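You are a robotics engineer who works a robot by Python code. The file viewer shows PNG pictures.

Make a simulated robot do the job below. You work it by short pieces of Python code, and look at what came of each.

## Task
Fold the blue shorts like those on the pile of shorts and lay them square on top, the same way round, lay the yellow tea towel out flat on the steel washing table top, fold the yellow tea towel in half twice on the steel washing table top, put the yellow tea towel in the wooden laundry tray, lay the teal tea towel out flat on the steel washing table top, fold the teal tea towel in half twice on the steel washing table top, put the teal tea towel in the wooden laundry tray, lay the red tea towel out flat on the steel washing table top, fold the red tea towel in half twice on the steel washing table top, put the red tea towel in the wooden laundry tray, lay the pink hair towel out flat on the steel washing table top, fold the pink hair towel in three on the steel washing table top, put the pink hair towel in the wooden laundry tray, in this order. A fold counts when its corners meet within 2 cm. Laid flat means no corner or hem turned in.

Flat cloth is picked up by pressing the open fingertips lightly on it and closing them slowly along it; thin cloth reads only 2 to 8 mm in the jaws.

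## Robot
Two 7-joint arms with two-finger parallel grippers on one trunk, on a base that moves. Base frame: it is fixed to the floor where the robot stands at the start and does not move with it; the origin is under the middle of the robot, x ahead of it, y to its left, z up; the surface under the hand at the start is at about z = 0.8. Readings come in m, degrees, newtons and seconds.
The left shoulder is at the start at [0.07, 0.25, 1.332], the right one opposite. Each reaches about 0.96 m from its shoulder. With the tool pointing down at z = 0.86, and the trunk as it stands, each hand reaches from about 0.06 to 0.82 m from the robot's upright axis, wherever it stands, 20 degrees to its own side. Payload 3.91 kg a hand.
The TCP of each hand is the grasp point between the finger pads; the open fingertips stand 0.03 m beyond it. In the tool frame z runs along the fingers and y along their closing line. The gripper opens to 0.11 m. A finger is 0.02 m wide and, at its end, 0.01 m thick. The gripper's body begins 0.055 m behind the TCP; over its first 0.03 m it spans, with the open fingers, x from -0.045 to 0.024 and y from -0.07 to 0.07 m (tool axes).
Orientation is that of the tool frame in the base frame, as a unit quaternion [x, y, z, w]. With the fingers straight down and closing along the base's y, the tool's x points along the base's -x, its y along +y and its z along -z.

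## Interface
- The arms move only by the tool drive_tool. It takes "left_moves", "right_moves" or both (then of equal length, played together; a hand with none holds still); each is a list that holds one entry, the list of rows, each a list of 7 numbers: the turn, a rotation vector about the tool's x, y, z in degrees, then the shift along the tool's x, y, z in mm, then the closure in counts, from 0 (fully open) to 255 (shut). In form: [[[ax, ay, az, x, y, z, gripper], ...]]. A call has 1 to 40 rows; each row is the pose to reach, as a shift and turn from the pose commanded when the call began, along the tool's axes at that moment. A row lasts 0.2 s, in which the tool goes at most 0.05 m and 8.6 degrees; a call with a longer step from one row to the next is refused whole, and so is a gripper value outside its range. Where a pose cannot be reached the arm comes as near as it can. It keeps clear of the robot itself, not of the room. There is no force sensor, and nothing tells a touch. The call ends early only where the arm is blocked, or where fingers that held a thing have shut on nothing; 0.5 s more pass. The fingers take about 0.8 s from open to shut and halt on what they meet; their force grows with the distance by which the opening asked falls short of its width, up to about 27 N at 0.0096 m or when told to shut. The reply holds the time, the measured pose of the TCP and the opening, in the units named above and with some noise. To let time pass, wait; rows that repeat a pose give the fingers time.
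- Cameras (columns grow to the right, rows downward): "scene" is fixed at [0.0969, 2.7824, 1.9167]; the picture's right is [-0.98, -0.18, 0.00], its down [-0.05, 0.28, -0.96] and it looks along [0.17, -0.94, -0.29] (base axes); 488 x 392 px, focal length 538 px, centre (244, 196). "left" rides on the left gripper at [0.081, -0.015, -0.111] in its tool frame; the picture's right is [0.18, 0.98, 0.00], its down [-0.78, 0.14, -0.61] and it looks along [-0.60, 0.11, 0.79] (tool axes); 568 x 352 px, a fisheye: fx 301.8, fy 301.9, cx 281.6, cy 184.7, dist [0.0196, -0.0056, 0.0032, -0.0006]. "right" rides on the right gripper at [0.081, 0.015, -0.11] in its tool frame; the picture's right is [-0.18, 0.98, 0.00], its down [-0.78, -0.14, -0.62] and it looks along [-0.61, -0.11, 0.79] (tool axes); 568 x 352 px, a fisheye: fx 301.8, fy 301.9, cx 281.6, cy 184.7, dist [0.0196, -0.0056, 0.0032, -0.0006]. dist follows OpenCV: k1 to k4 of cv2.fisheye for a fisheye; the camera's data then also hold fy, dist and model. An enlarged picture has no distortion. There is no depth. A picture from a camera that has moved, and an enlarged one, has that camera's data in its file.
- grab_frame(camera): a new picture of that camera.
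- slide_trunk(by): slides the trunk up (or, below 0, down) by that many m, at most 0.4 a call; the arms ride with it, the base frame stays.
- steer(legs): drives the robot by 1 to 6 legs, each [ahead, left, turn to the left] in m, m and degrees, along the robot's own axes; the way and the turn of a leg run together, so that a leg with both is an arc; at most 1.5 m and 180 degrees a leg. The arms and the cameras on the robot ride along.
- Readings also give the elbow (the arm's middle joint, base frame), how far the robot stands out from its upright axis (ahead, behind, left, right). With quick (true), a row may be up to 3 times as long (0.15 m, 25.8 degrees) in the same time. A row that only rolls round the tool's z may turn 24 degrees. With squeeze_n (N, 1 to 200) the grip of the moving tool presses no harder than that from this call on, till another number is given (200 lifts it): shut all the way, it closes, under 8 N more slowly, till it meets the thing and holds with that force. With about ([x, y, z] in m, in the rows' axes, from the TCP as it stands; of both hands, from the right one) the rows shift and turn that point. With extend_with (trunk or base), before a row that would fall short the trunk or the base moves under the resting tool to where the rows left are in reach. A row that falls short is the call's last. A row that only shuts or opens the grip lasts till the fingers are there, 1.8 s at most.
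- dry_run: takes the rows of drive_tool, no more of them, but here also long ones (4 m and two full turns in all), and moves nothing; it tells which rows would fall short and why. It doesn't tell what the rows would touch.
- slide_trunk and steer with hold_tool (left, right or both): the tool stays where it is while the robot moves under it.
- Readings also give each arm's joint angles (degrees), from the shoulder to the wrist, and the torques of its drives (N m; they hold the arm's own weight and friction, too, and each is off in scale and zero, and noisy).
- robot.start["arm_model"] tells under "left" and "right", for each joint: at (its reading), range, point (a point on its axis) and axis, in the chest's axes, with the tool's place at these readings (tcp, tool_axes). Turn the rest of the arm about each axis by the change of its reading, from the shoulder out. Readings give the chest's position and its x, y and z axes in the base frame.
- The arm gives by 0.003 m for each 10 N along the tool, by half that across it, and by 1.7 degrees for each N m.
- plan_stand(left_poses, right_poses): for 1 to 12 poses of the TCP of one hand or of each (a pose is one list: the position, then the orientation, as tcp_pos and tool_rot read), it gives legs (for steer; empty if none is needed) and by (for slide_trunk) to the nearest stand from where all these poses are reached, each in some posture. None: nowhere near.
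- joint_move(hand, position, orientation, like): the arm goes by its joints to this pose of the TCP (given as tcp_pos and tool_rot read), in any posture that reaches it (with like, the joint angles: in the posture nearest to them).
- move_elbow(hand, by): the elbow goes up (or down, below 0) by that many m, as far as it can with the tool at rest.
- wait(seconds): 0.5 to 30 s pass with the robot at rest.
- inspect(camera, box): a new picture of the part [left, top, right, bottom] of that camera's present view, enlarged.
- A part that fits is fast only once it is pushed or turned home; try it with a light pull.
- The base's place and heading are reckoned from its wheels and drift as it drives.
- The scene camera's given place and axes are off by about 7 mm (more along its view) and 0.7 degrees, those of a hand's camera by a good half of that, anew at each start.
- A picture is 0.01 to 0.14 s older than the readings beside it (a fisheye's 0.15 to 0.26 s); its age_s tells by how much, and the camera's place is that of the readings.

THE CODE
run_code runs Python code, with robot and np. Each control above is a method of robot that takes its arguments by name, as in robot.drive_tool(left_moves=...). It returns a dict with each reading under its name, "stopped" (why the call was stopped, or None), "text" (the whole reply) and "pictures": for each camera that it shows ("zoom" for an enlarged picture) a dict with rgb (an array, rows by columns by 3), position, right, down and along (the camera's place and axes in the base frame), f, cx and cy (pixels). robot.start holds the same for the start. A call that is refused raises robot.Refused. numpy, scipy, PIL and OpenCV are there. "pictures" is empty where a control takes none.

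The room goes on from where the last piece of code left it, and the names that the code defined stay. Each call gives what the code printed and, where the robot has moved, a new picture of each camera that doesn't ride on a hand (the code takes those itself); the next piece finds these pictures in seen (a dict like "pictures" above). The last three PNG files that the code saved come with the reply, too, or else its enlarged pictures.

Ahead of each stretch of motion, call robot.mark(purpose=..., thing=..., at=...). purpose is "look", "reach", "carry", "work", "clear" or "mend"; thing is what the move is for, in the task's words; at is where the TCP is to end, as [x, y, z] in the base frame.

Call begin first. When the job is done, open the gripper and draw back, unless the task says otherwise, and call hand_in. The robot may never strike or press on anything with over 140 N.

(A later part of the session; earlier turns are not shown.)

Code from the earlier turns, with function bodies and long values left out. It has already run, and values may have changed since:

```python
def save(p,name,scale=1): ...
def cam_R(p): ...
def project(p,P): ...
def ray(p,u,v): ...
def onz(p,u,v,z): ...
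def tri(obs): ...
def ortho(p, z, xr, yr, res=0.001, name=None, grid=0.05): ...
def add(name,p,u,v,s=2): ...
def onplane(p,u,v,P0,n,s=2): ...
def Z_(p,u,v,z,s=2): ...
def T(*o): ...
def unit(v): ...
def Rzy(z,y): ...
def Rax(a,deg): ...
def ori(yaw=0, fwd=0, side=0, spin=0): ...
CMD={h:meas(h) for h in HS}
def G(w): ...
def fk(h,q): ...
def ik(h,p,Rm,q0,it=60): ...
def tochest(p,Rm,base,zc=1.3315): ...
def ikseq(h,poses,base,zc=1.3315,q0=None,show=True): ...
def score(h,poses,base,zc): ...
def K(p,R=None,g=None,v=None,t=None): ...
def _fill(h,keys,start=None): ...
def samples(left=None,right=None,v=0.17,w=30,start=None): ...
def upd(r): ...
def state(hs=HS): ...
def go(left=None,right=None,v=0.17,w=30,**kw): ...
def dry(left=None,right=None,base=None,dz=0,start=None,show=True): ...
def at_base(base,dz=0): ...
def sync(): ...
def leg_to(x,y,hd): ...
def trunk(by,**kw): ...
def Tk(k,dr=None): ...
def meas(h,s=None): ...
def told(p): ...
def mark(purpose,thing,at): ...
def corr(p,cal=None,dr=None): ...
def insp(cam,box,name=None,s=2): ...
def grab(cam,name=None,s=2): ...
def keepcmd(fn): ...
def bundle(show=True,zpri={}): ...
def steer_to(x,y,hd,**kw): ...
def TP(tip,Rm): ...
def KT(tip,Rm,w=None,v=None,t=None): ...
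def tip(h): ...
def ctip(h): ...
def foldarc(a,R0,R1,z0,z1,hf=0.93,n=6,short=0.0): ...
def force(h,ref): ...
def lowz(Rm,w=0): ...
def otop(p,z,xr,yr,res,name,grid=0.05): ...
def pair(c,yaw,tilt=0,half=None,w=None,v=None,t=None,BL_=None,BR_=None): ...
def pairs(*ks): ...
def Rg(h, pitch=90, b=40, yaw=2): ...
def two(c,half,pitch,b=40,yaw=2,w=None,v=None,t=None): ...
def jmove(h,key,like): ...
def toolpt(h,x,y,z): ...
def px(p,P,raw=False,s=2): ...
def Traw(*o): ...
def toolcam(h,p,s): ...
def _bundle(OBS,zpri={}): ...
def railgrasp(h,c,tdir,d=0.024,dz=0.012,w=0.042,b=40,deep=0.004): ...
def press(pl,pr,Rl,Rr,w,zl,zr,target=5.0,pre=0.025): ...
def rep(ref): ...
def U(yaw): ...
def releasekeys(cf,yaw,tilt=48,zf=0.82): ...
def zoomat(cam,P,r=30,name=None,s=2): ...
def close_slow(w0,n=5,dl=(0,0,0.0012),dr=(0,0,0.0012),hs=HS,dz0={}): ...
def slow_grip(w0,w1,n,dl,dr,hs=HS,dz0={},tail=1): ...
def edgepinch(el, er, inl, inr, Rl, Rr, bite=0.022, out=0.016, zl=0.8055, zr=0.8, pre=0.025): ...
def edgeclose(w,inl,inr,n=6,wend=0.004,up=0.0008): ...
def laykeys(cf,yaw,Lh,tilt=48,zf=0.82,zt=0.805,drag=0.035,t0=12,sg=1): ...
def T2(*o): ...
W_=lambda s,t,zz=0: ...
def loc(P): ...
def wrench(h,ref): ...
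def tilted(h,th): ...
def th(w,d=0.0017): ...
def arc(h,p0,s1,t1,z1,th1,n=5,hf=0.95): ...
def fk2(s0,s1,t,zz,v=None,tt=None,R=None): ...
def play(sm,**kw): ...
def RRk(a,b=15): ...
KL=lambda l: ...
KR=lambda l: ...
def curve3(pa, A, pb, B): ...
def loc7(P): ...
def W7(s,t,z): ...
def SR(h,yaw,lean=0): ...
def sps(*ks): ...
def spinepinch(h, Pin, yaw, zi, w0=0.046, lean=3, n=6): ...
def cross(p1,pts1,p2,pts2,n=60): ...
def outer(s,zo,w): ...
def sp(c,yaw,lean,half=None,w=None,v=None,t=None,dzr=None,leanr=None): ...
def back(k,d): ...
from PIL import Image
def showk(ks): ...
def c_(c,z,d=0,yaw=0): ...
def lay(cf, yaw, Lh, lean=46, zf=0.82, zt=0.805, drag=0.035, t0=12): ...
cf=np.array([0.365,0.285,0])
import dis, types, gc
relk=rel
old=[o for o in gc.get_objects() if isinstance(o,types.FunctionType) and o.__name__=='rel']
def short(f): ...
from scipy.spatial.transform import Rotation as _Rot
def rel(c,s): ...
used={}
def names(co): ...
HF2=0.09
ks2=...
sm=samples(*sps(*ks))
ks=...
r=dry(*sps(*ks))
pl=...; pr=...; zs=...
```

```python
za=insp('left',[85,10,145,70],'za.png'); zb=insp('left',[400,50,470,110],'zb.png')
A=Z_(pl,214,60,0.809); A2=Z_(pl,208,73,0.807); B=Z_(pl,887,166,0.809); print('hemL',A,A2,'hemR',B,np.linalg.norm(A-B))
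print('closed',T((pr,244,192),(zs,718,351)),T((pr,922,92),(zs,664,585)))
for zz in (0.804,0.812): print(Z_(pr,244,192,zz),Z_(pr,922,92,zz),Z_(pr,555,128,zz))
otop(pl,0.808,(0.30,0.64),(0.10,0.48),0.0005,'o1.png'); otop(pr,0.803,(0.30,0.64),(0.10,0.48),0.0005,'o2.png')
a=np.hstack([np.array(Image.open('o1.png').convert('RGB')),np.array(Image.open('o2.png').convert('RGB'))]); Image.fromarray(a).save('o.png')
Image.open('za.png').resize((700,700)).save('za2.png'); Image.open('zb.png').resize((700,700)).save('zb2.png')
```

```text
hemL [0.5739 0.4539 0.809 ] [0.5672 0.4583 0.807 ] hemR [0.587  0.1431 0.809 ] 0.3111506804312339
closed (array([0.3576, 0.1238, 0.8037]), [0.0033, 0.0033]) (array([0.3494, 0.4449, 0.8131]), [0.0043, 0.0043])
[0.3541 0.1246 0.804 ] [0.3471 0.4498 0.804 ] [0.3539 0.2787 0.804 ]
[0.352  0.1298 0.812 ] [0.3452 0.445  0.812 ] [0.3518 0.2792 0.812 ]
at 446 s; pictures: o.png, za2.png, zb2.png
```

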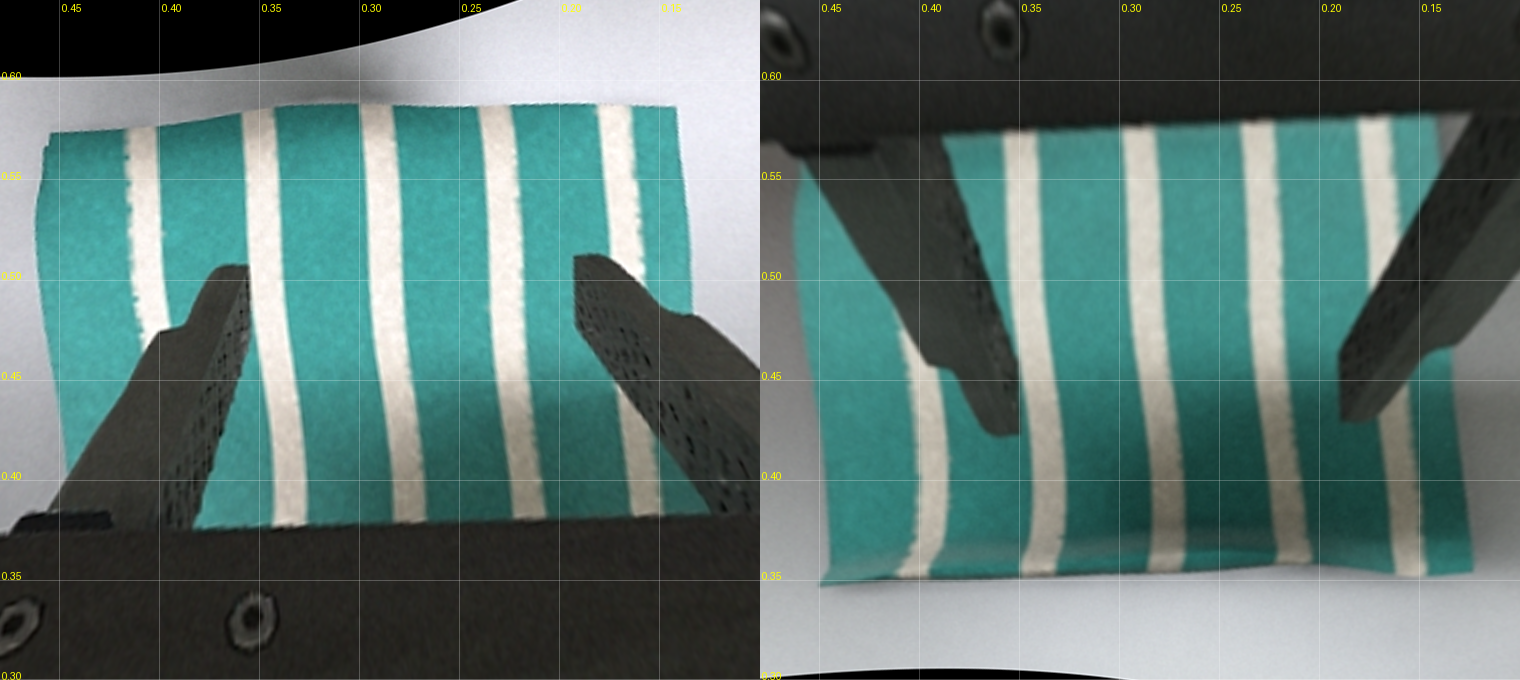

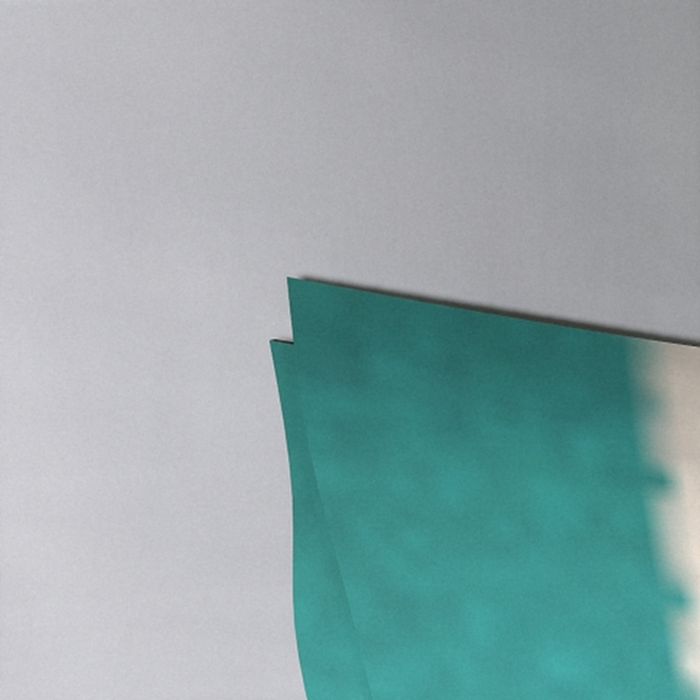

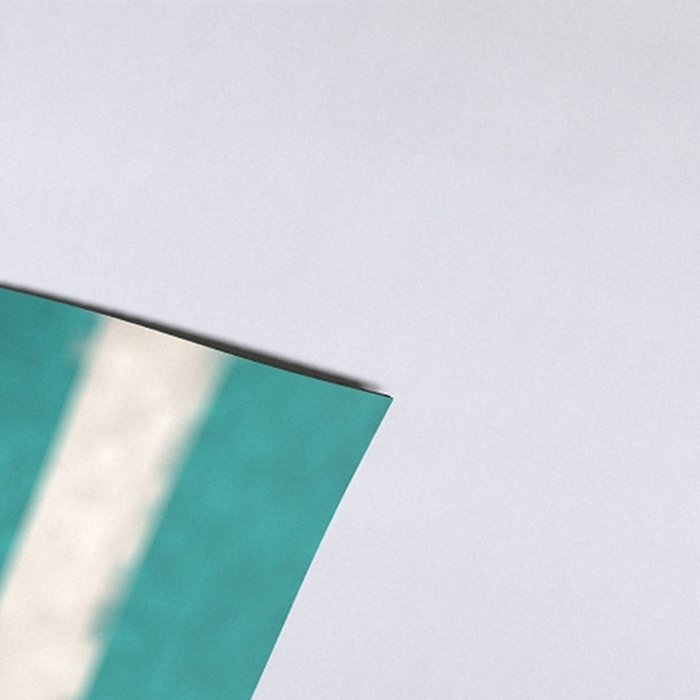

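```python
YW2=2.9-90; HF=0.080; DZ=-0.0052
C2=np.array([0.475,0.290,0]); W0=0.086
def wp(w,z,t=0.2,wc=None): return sp(c_(C2,z,(W0-w)/2,YW2),YW2,0,w=(w if wc is None else wc),t=t)
ks=[wp(W0,0.835,t=0.8),wp(W0,0.814,t=0.4),wp(W0,0.8052,t=0.4)]
mark('reach','teal tea towel',[0.555,0.294,0.837])
go(*sps(*ks)); state()
```

```text
left p [0.5546 0.2936 0.8385] dev mm [-0.3 -0.4  3.3] rot 0.3 w 0.0862 q [  70.    4.  -95.   74.   72.  -78. -107.] elb [0.43 0.62 1.11]
right p [0.395  0.2858 0.8314] dev mm [-0.1 -0.2  1.4] rot 0.2 w 0.0862 q [ 52.  32. -85. 115.  54. -90.  81.] elb [ 0.35 -0.08  1.04]
t 447.5 chest [-0.0086, 0.3496, 1.2524] base [-0.0135, 0.3484, 1.2]
at 448 s; pictures: scene
```

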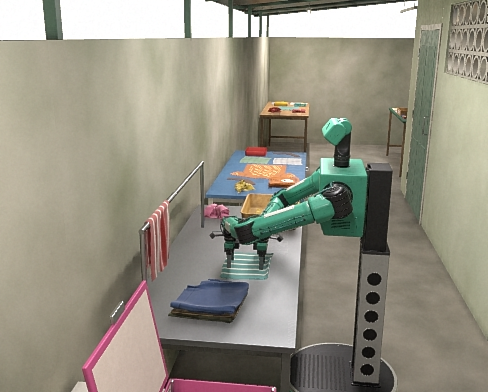

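```python
DZ=-0.0068
ks=[wp(w,0.8052) for w in (0.082,0.075,0.068,0.061)]
go(*sps(*ks)); state()
pl=grab('left','l.png'); pr=grab('right','r.png'); zs=insp('scene',[200,225,300,290],'zs.png')
```

```text
left p [0.5552 0.2822 0.8381] dev mm [-0.3  0.7  2.9] rot 0.5 w 0.0608 q [  70.    3.  -95.   72.   72.  -78. -107.] elb [0.43 0.61 1.11]
right p [0.3954 0.2743 0.8315] dev mm [-0.4  0.8  3.1] rot 0.3 w 0.0608 q [ 52.  34. -85. 116.  54. -89.  80.] elb [ 0.34 -0.1   1.04]
t 448.7 chest [-0.0091, 0.3499, 1.2522] base [-0.0135, 0.3484, 1.3]
at 449 s; pictures: scene, l.png, r.png, zs.png
```

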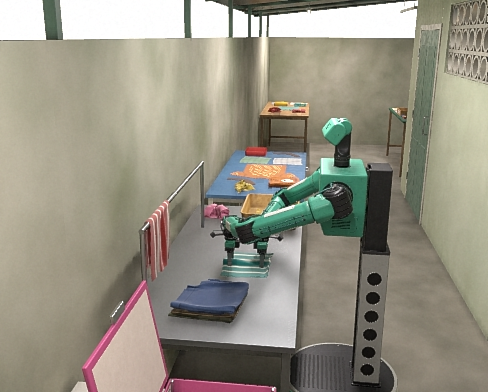

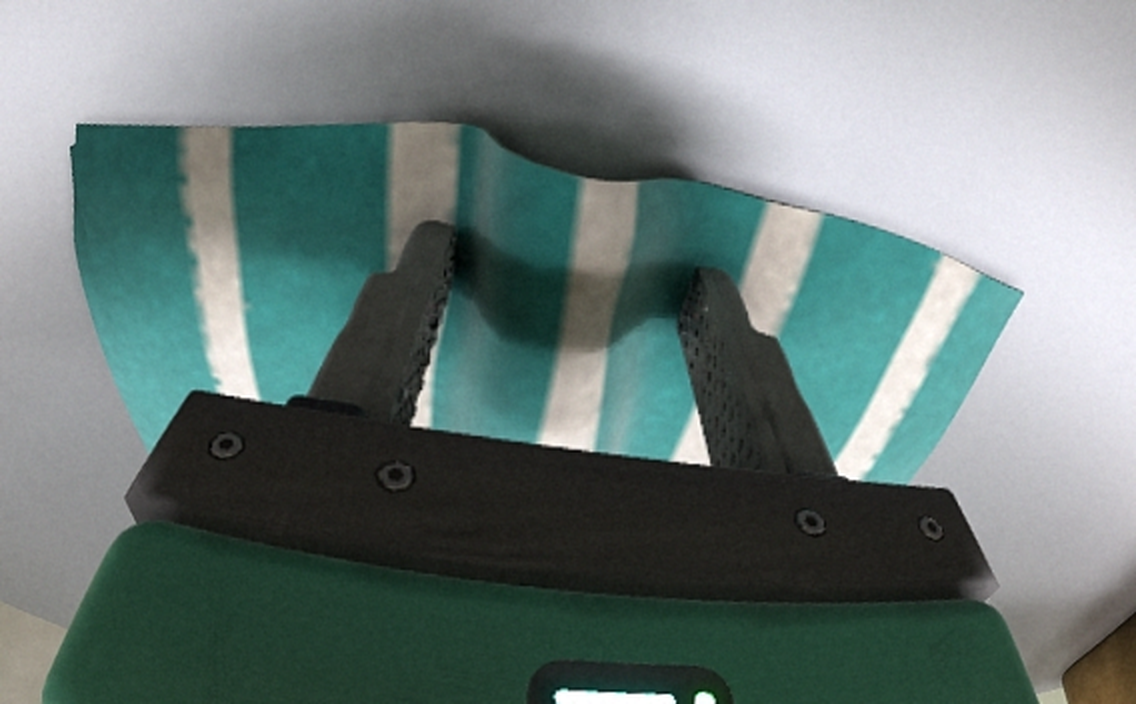

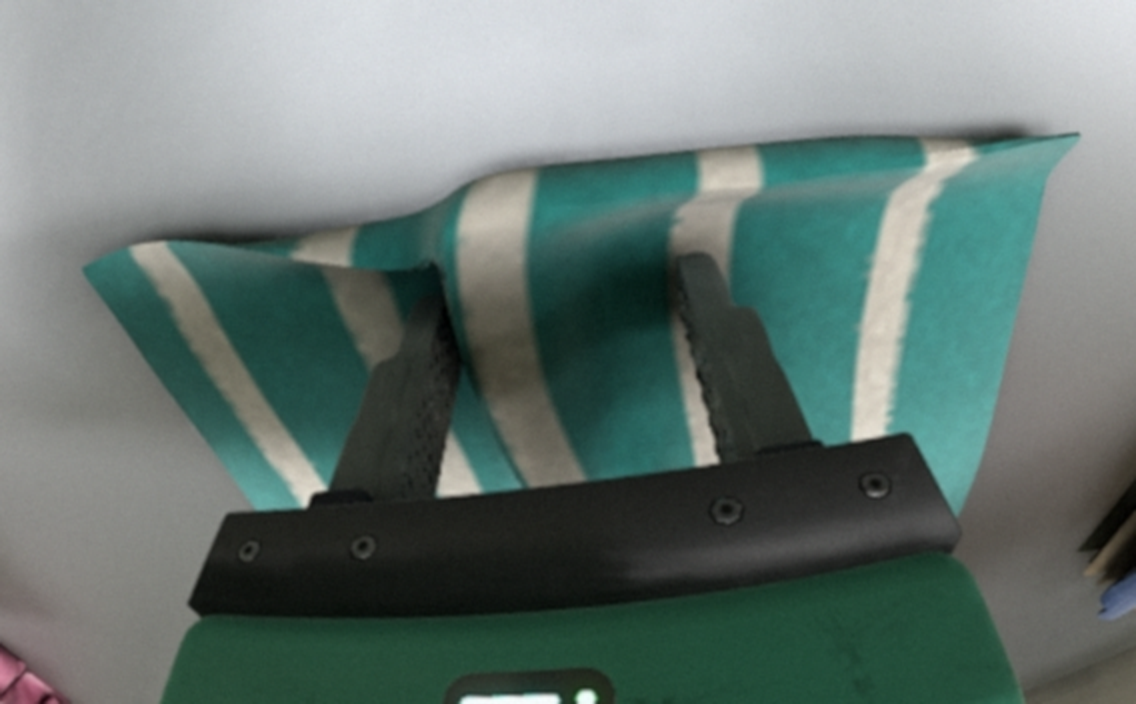

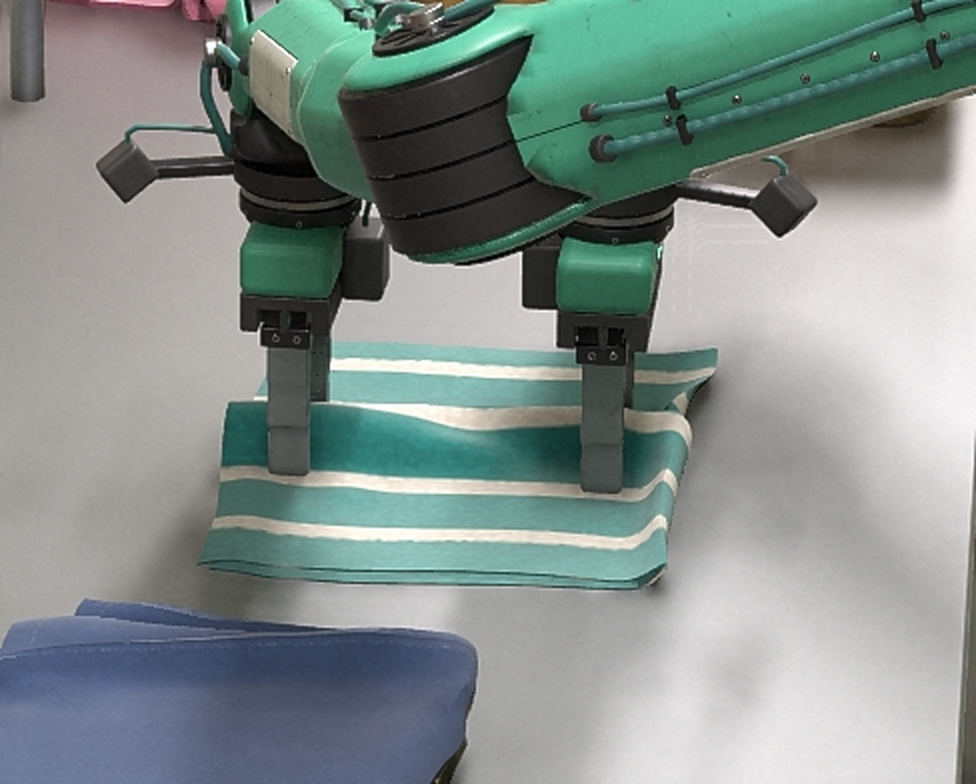

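```python
ks=[wp(w,0.8052) for w in (0.054,0.047,0.040,0.033,0.026,0.019)]+[wp(0.012,0.8058),wp(0.006,0.807,wc=0.0),wp(0.005,0.8105,wc=0.0,t=0.4)]
go(*sps(*ks)); state()
pl=grab('left','l.png'); pr=grab('right','r.png'); zs=insp('scene',[200,225,300,290],'zs.png')
```

```text
left p [0.5563 0.253  0.8398] dev mm [-0.7 -0.6 -0.7] rot 0.3 w 0.0047 q [  70.   -1.  -96.   68.   73.  -78. -107.] elb [0.43 0.58 1.11]
right p [0.3971 0.2439 0.833 ] dev mm [-0.  -1.6 -0.7] rot 0.2 w 0.0039 q [ 52.  38. -84. 118.  55. -88.  78.] elb [ 0.33 -0.12  1.05]
t 451.0 chest [-0.0075, 0.3488, 1.2519] base [-0.0135, 0.3484, 1.2]
at 451 s; pictures: scene, l.png, r.png, zs.png
```

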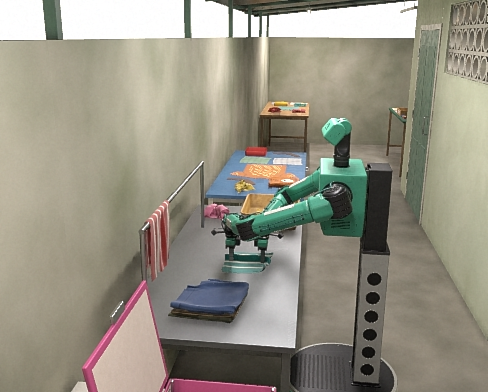

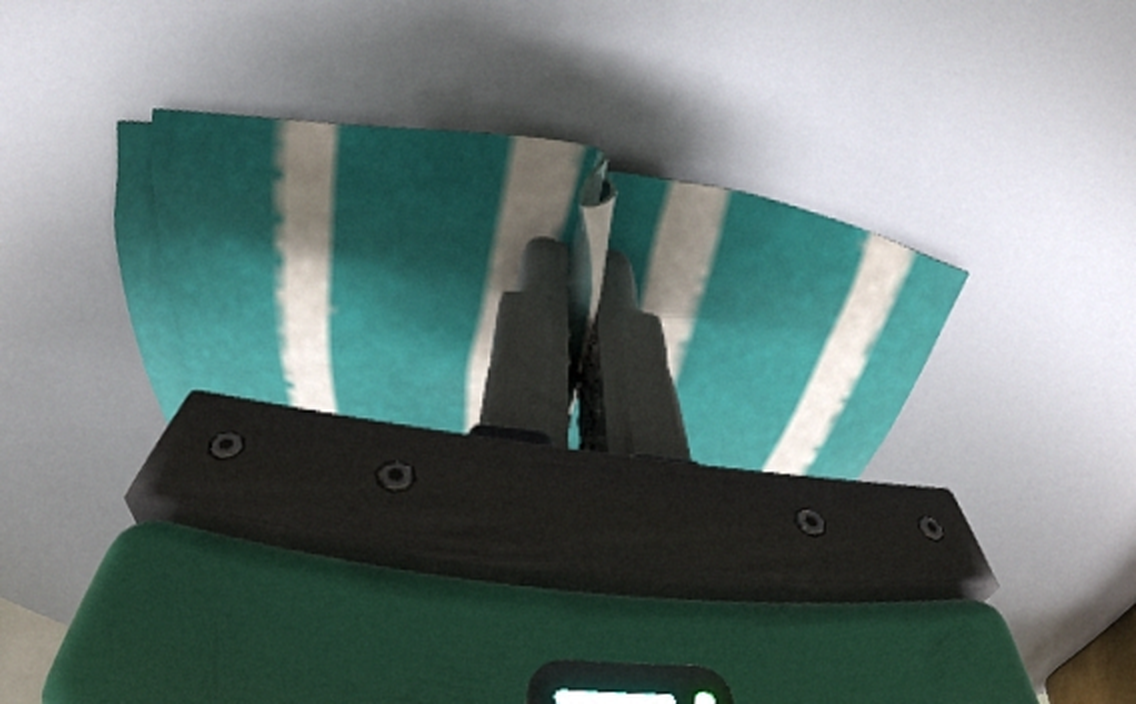

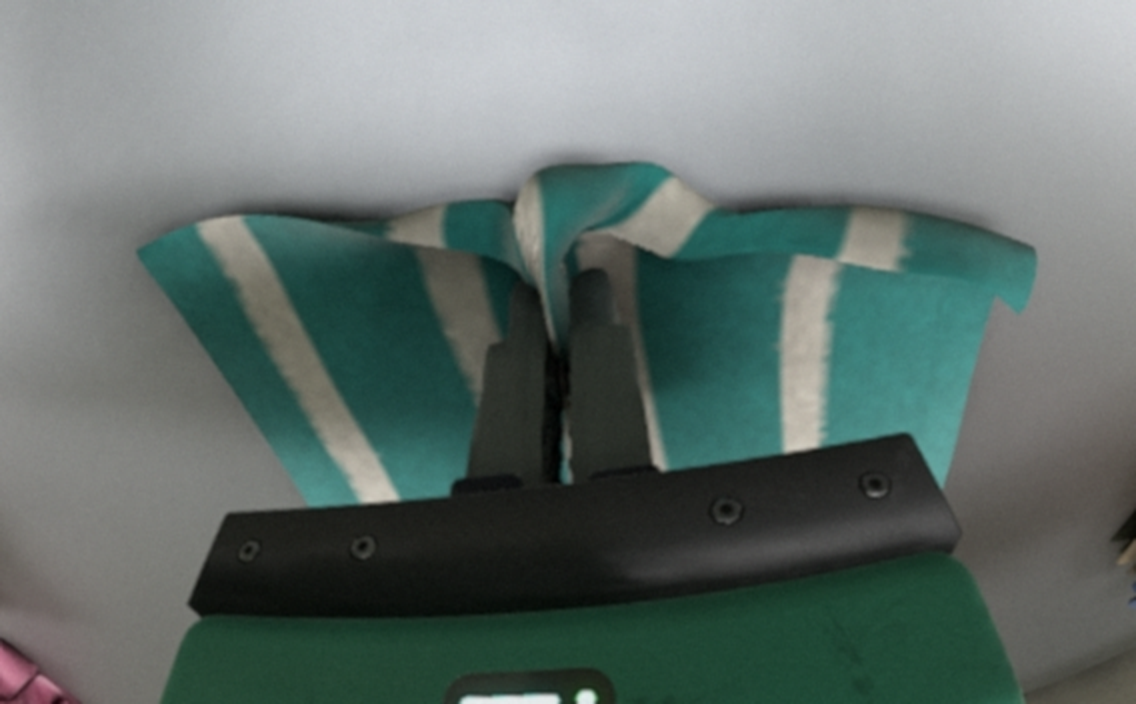

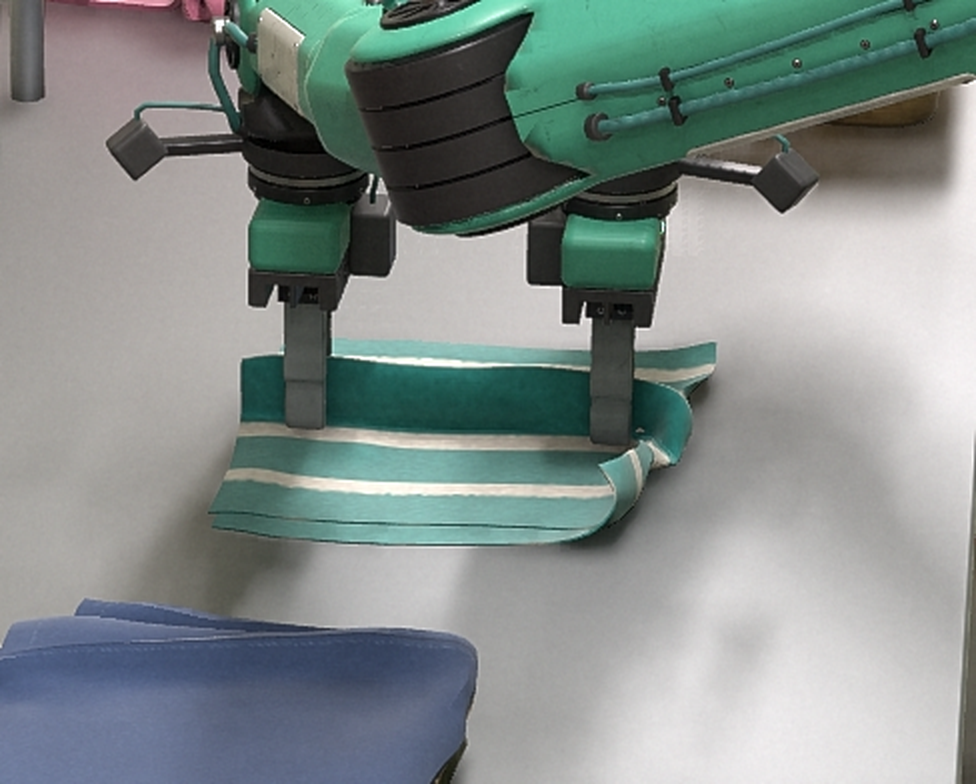

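```python
print(Z_(pl,153,108,0.81),Z_(pl,118,121,0.807),Z_(pl,968,271,0.809))
Cc=c_(C2,0,(W0-0.005)/2,YW2); DZ=-0.006; HF=0.0795
up=[sp(c_(Cc,0.85),YW2,0,v=0.08),sp(c_(Cc,0.92)+[0.01,0,0],YW2+5,0),sp([0.51,0.235,0.955],-55,3),sp([0.55,0.22,0.96],-20,8)]
r=dry(*sps(*up))
mark('work','teal tea towel',[0.57,0.30,0.99])
go(*sps(*up),v=0.13,w=35); state()
pl=grab('left','l.png'); pr=grab('right','r.png'); zs=insp('scene',[205,215,275,280],'zs.png')
```

```text
[0.5839 0.371  0.81  ] [0.5786 0.386  0.807 ] [0.5873 0.1386 0.809 ]
16 rows: every row is in reach
left p [0.5727 0.2965 0.9891] dev mm [-0.6  0.3 -0.6] rot 0.3 w 0.0047 q [ 78.   9. -85.  86.  71. -88. -36.] elb [0.44 0.65 1.17]
right p [0.5187 0.1455 0.9829] dev mm [-0.2 -1.2 -0.8] rot 0.2 w 0.0039 q [ 73.  49. -81. 115.  70. -90.  -3.] elb [ 0.34 -0.18  1.17]
t 454.6 chest [-0.0072, 0.3488, 1.2517] base [-0.0135, 0.3484, 1.2]
at 456 s; pictures: scene, l.png, r.png, zs.png
```

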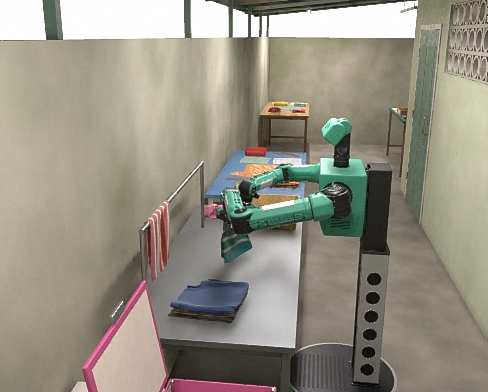

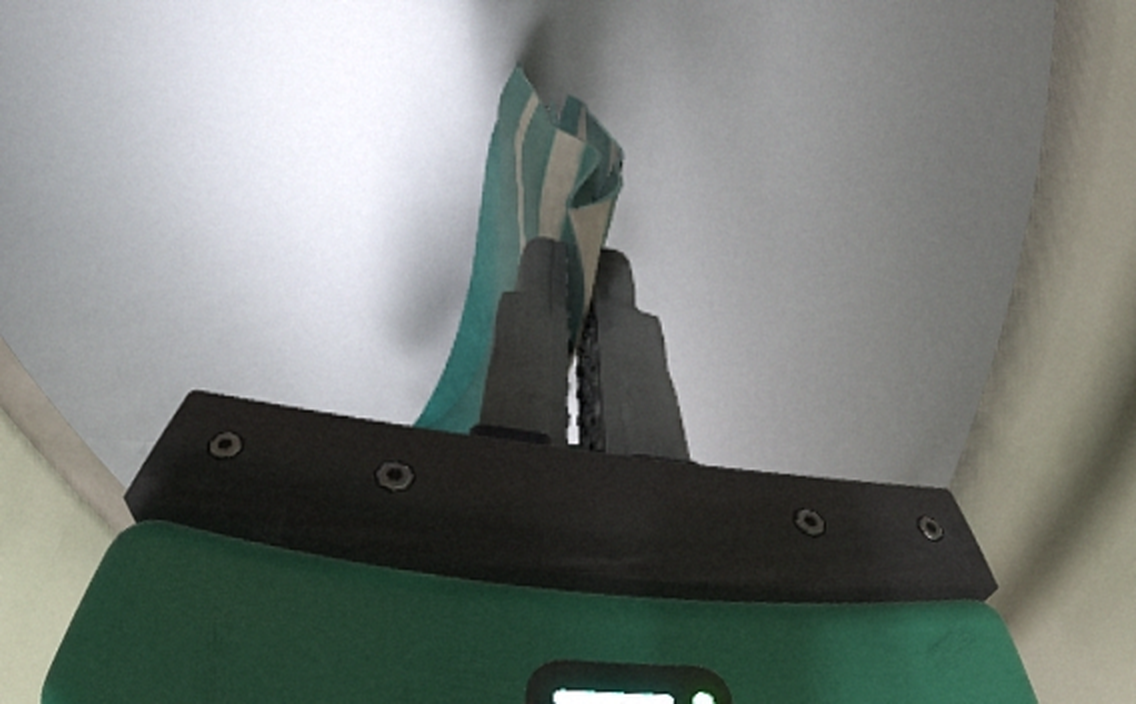

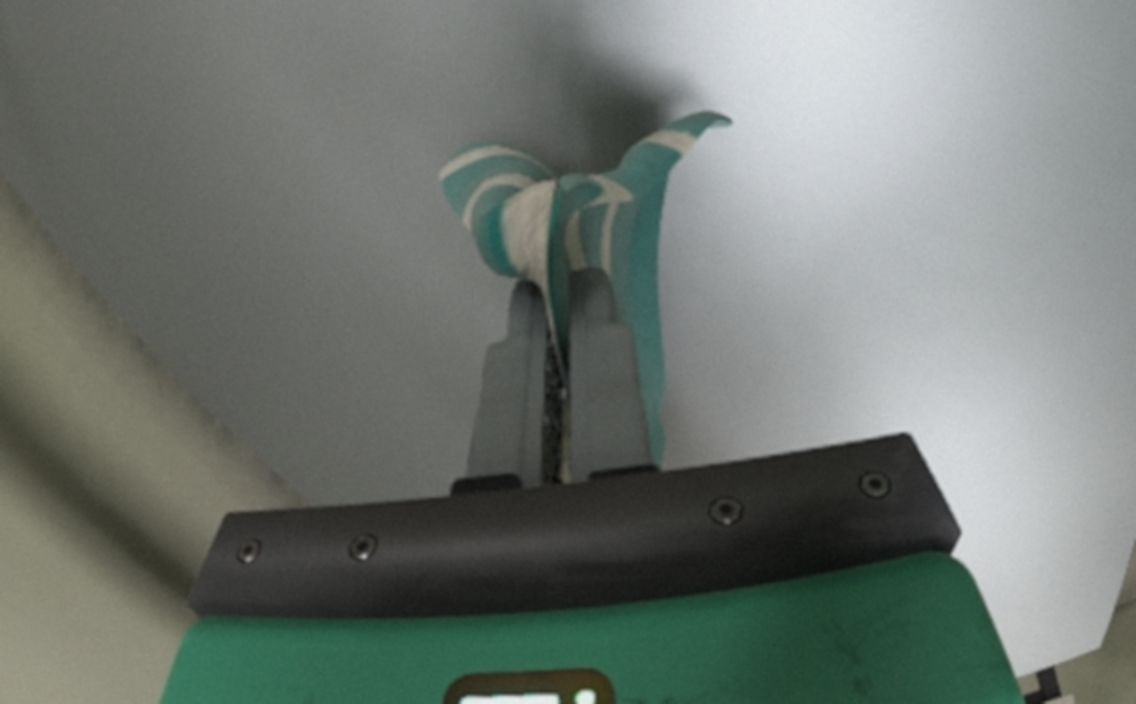

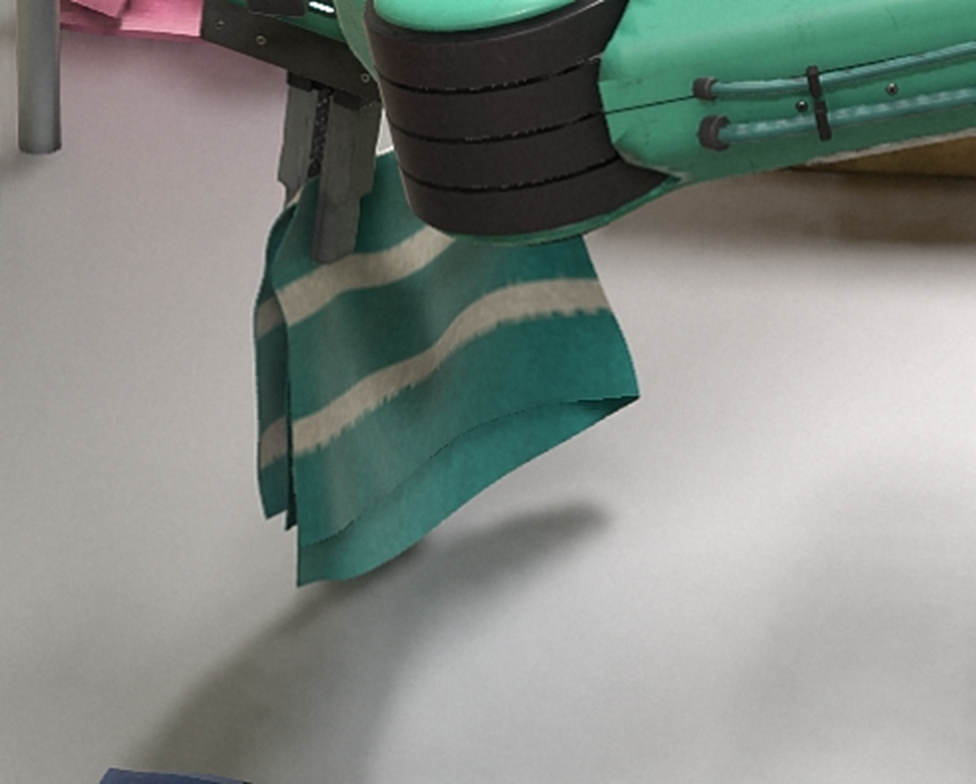

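```python
zl=insp('left',[240,20,320,110],'zl.png'); zr=insp('right',[205,35,375,165],'zr.png'); zs3=insp('scene',[217,245,237,261],'zs3.png')
print(T((pr,733,122),(zs,640,398)), ctip('left'),ctip('right'))
```

```text
(array([0.4671, 0.1517, 0.8393]), [0.0028, 0.0028]) [0.5772 0.2947 0.96  ] [0.5228 0.1453 0.954 ]
at 456 s; pictures: zl.png, zr.png, zs3.png
```

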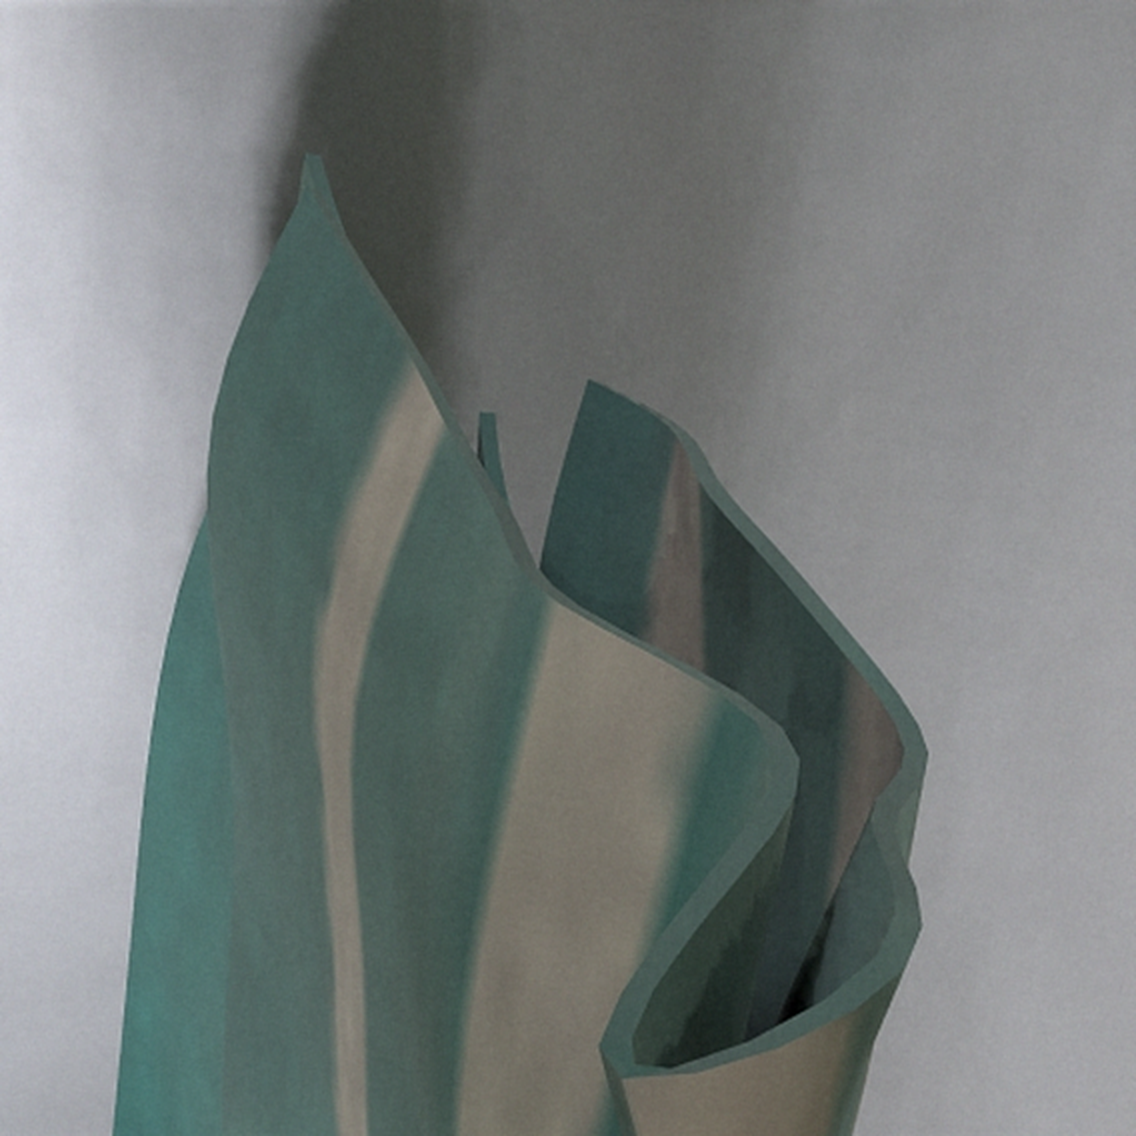

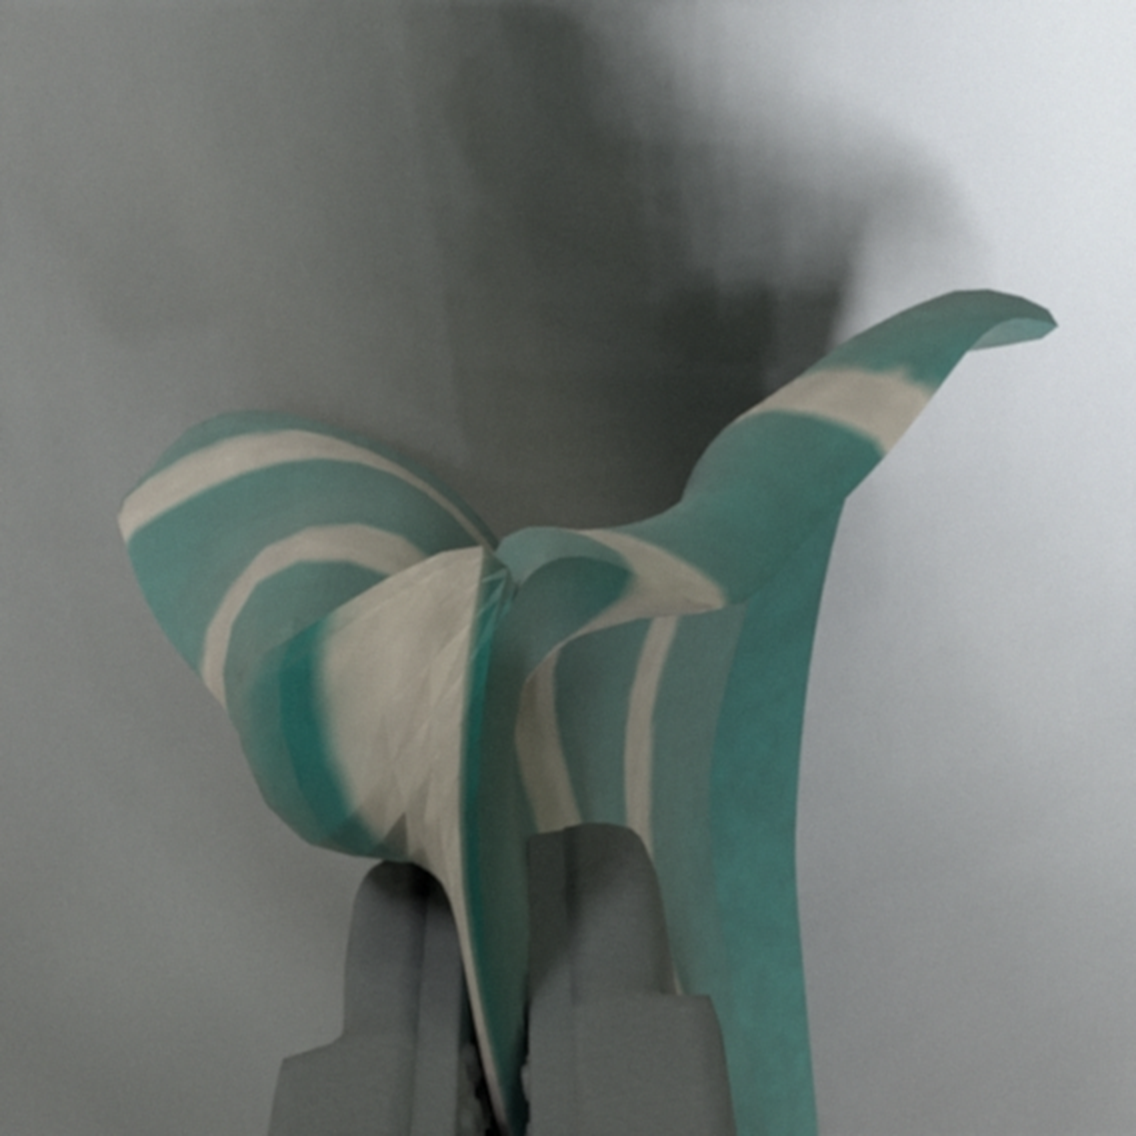

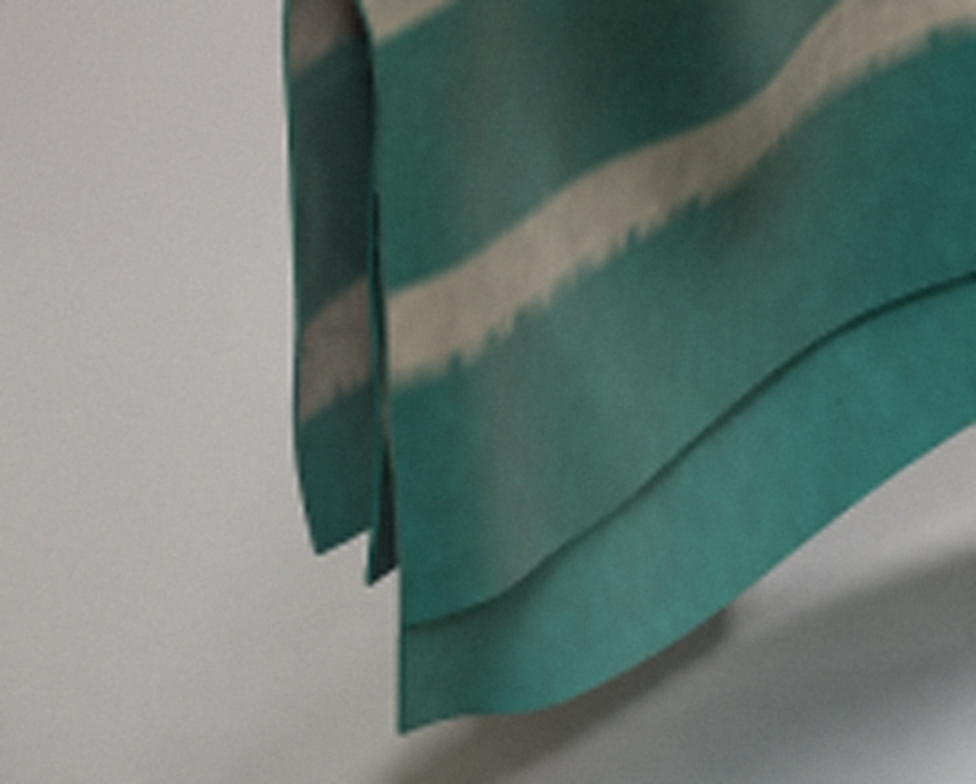

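```python
tl=ctip('left'); ey_=U(-20); eu=U(70)
for n,a_,b_ in [('outer near',(310,205),(404,627)),('inner near',(313,155),(402,733)),('inner far',(488,413),(370,585)),('outer far',(590,380),(318,553))]:
    P,er=T((zl,*a_),(zs3,*b_)); dd=P-tl; print(n,'normal %.4f along %.4f down %.4f'%(dd@ey_,dd@eu,-dd[2]),er)
```

```text
outer near normal -0.0063 along 0.0319 down 0.1241 [0.0058, 0.0058]
inner near normal -0.0051 along 0.0319 down 0.1424 [0.0054, 0.0054]
inner far normal 0.0082 along 0.0195 down 0.1248 [0.0052, 0.0052]
outer far normal 0.0148 along 0.0240 down 0.1192 [0.0054, 0.0054]
at 456 s; pictures: none, as the robot has not moved
```

```python
YW3=-10; C3=np.array([0.535,0.225,0])
mark('mend','teal tea towel',[0.55,0.30,0.94])
ks=[sp(c_(C3,0.951,0,YW3),YW3,0,t=0.8),sp(c_(C3,0.938,0.022,YW3),YW3,0,t=0.6),sp(c_(C3,0.930,0.016,YW3),YW3,0,t=0.4),sp(c_(C3,0.915,-0.004,YW3),YW3,0,t=0.6)]
go(*sps(*ks)); state()
pl=grab('left','l.png'); pr=grab('right','r.png'); zs=insp('scene',[205,225,265,280],'zs.png')
```

```text
left p [0.5453 0.3042 0.945 ] dev mm [0.4 0.3 0. ] rot 0.2 w 0.0047 q [ 74.   8. -86.  84.  74. -90. -26.] elb [0.43 0.65 1.14]
right p [0.5173 0.1464 0.9379] dev mm [ 0.  -1.  -1.1] rot 0.2 w 0.0039 q [ 69.  48. -82. 109.  74. -87. -18.] elb [ 0.34 -0.18  1.15]
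t 459.7 chest [-0.0072, 0.3488, 1.2524] base [-0.0135, 0.3484, 1.2]
at 460 s; pictures: scene, l.png, r.png, zs.png
```

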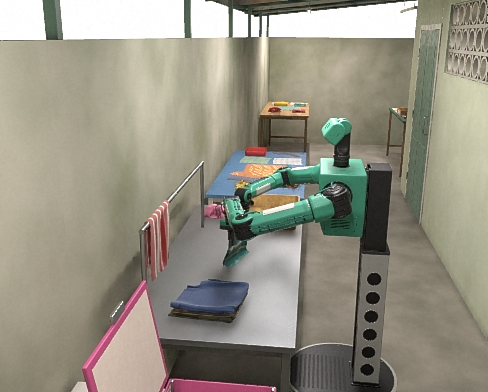

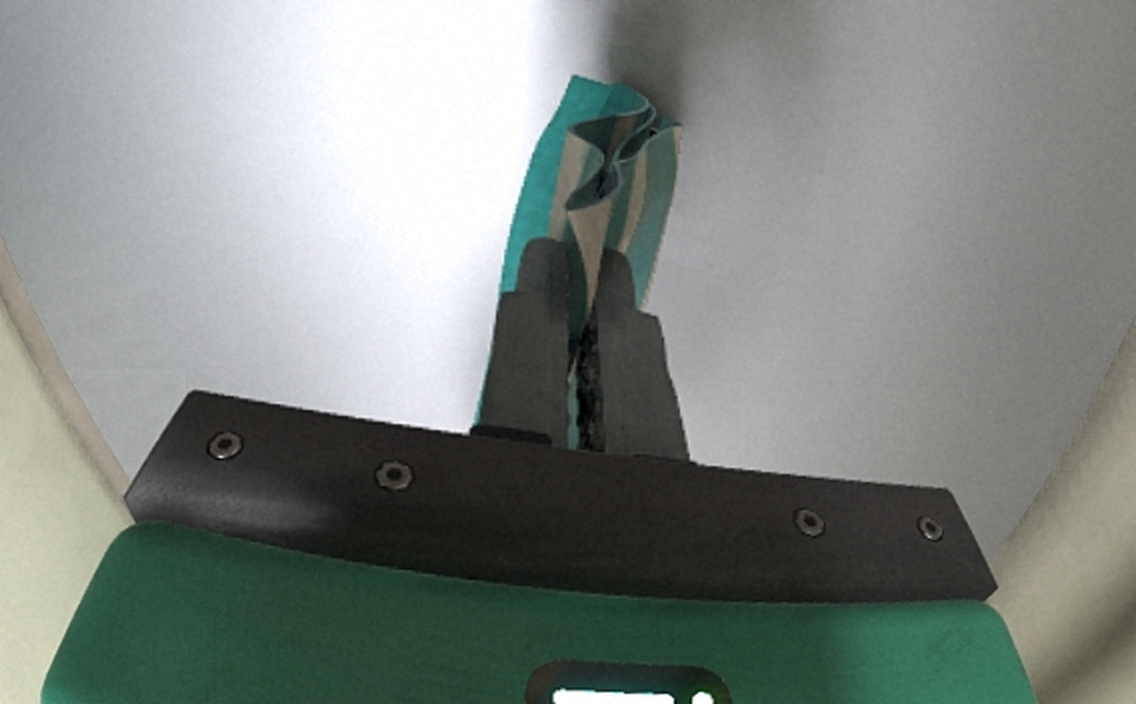

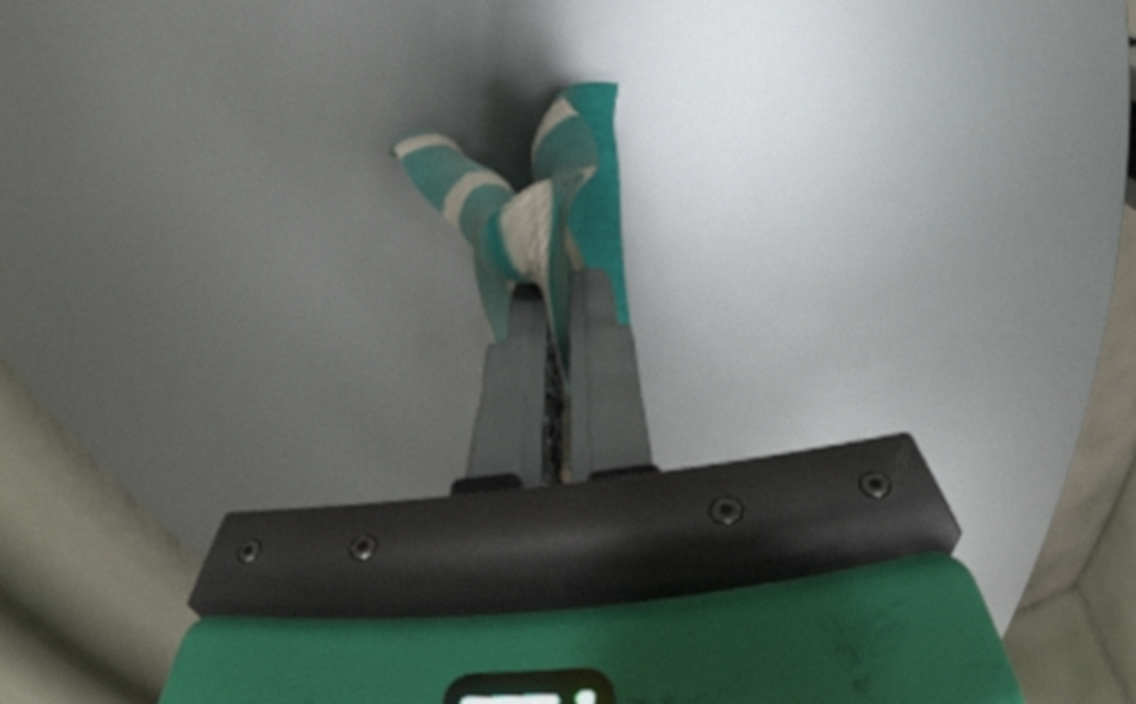

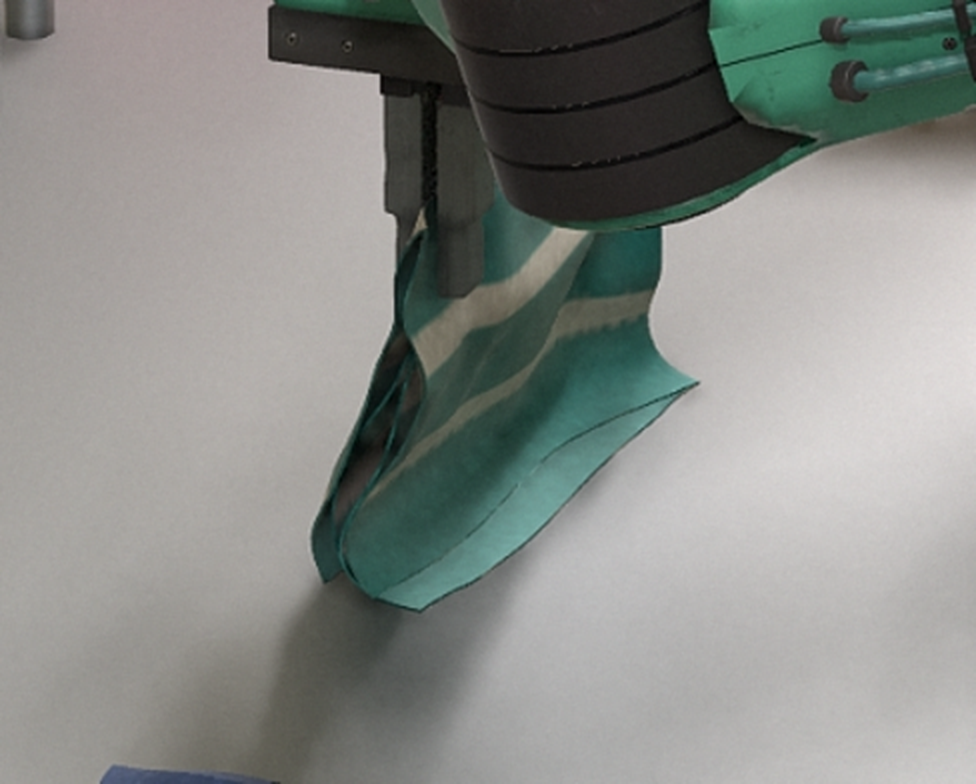

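```python
ks=[sp(c_(C3,0.934,0.02,YW3),YW3,0,t=0.6),sp(c_(C3,0.932,0.06,YW3),YW3,0,t=0.6),sp(c_(C3,0.923,0.058,YW3),YW3,0,t=0.4),sp(c_(C3,0.912,0.036,YW3),YW3,0,t=0.6)]
go(*sps(*ks)); state()
pl=grab('left','l.png'); pr=grab('right','r.png'); zs=insp('scene',[200,225,260,280],'zs.png')
```

```text
left p [0.5848 0.2969 0.9421] dev mm [ 0.6 -0.2  0.1] rot 0.2 w 0.0047 q [ 75.   5. -86.  75.  74. -89. -32.] elb [0.44 0.63 1.15]
right p [0.5573 0.1395 0.9358] dev mm [ 0.7 -0.9 -0.2] rot 0.3 w 0.0039 q [ 69.  46. -81. 102.  74. -87. -23.] elb [ 0.34 -0.16  1.15]
t 463.1 chest [-0.007, 0.3487, 1.2531] base [-0.0135, 0.3484, 1.2]
at 463 s; pictures: scene, l.png, r.png, zs.png
```

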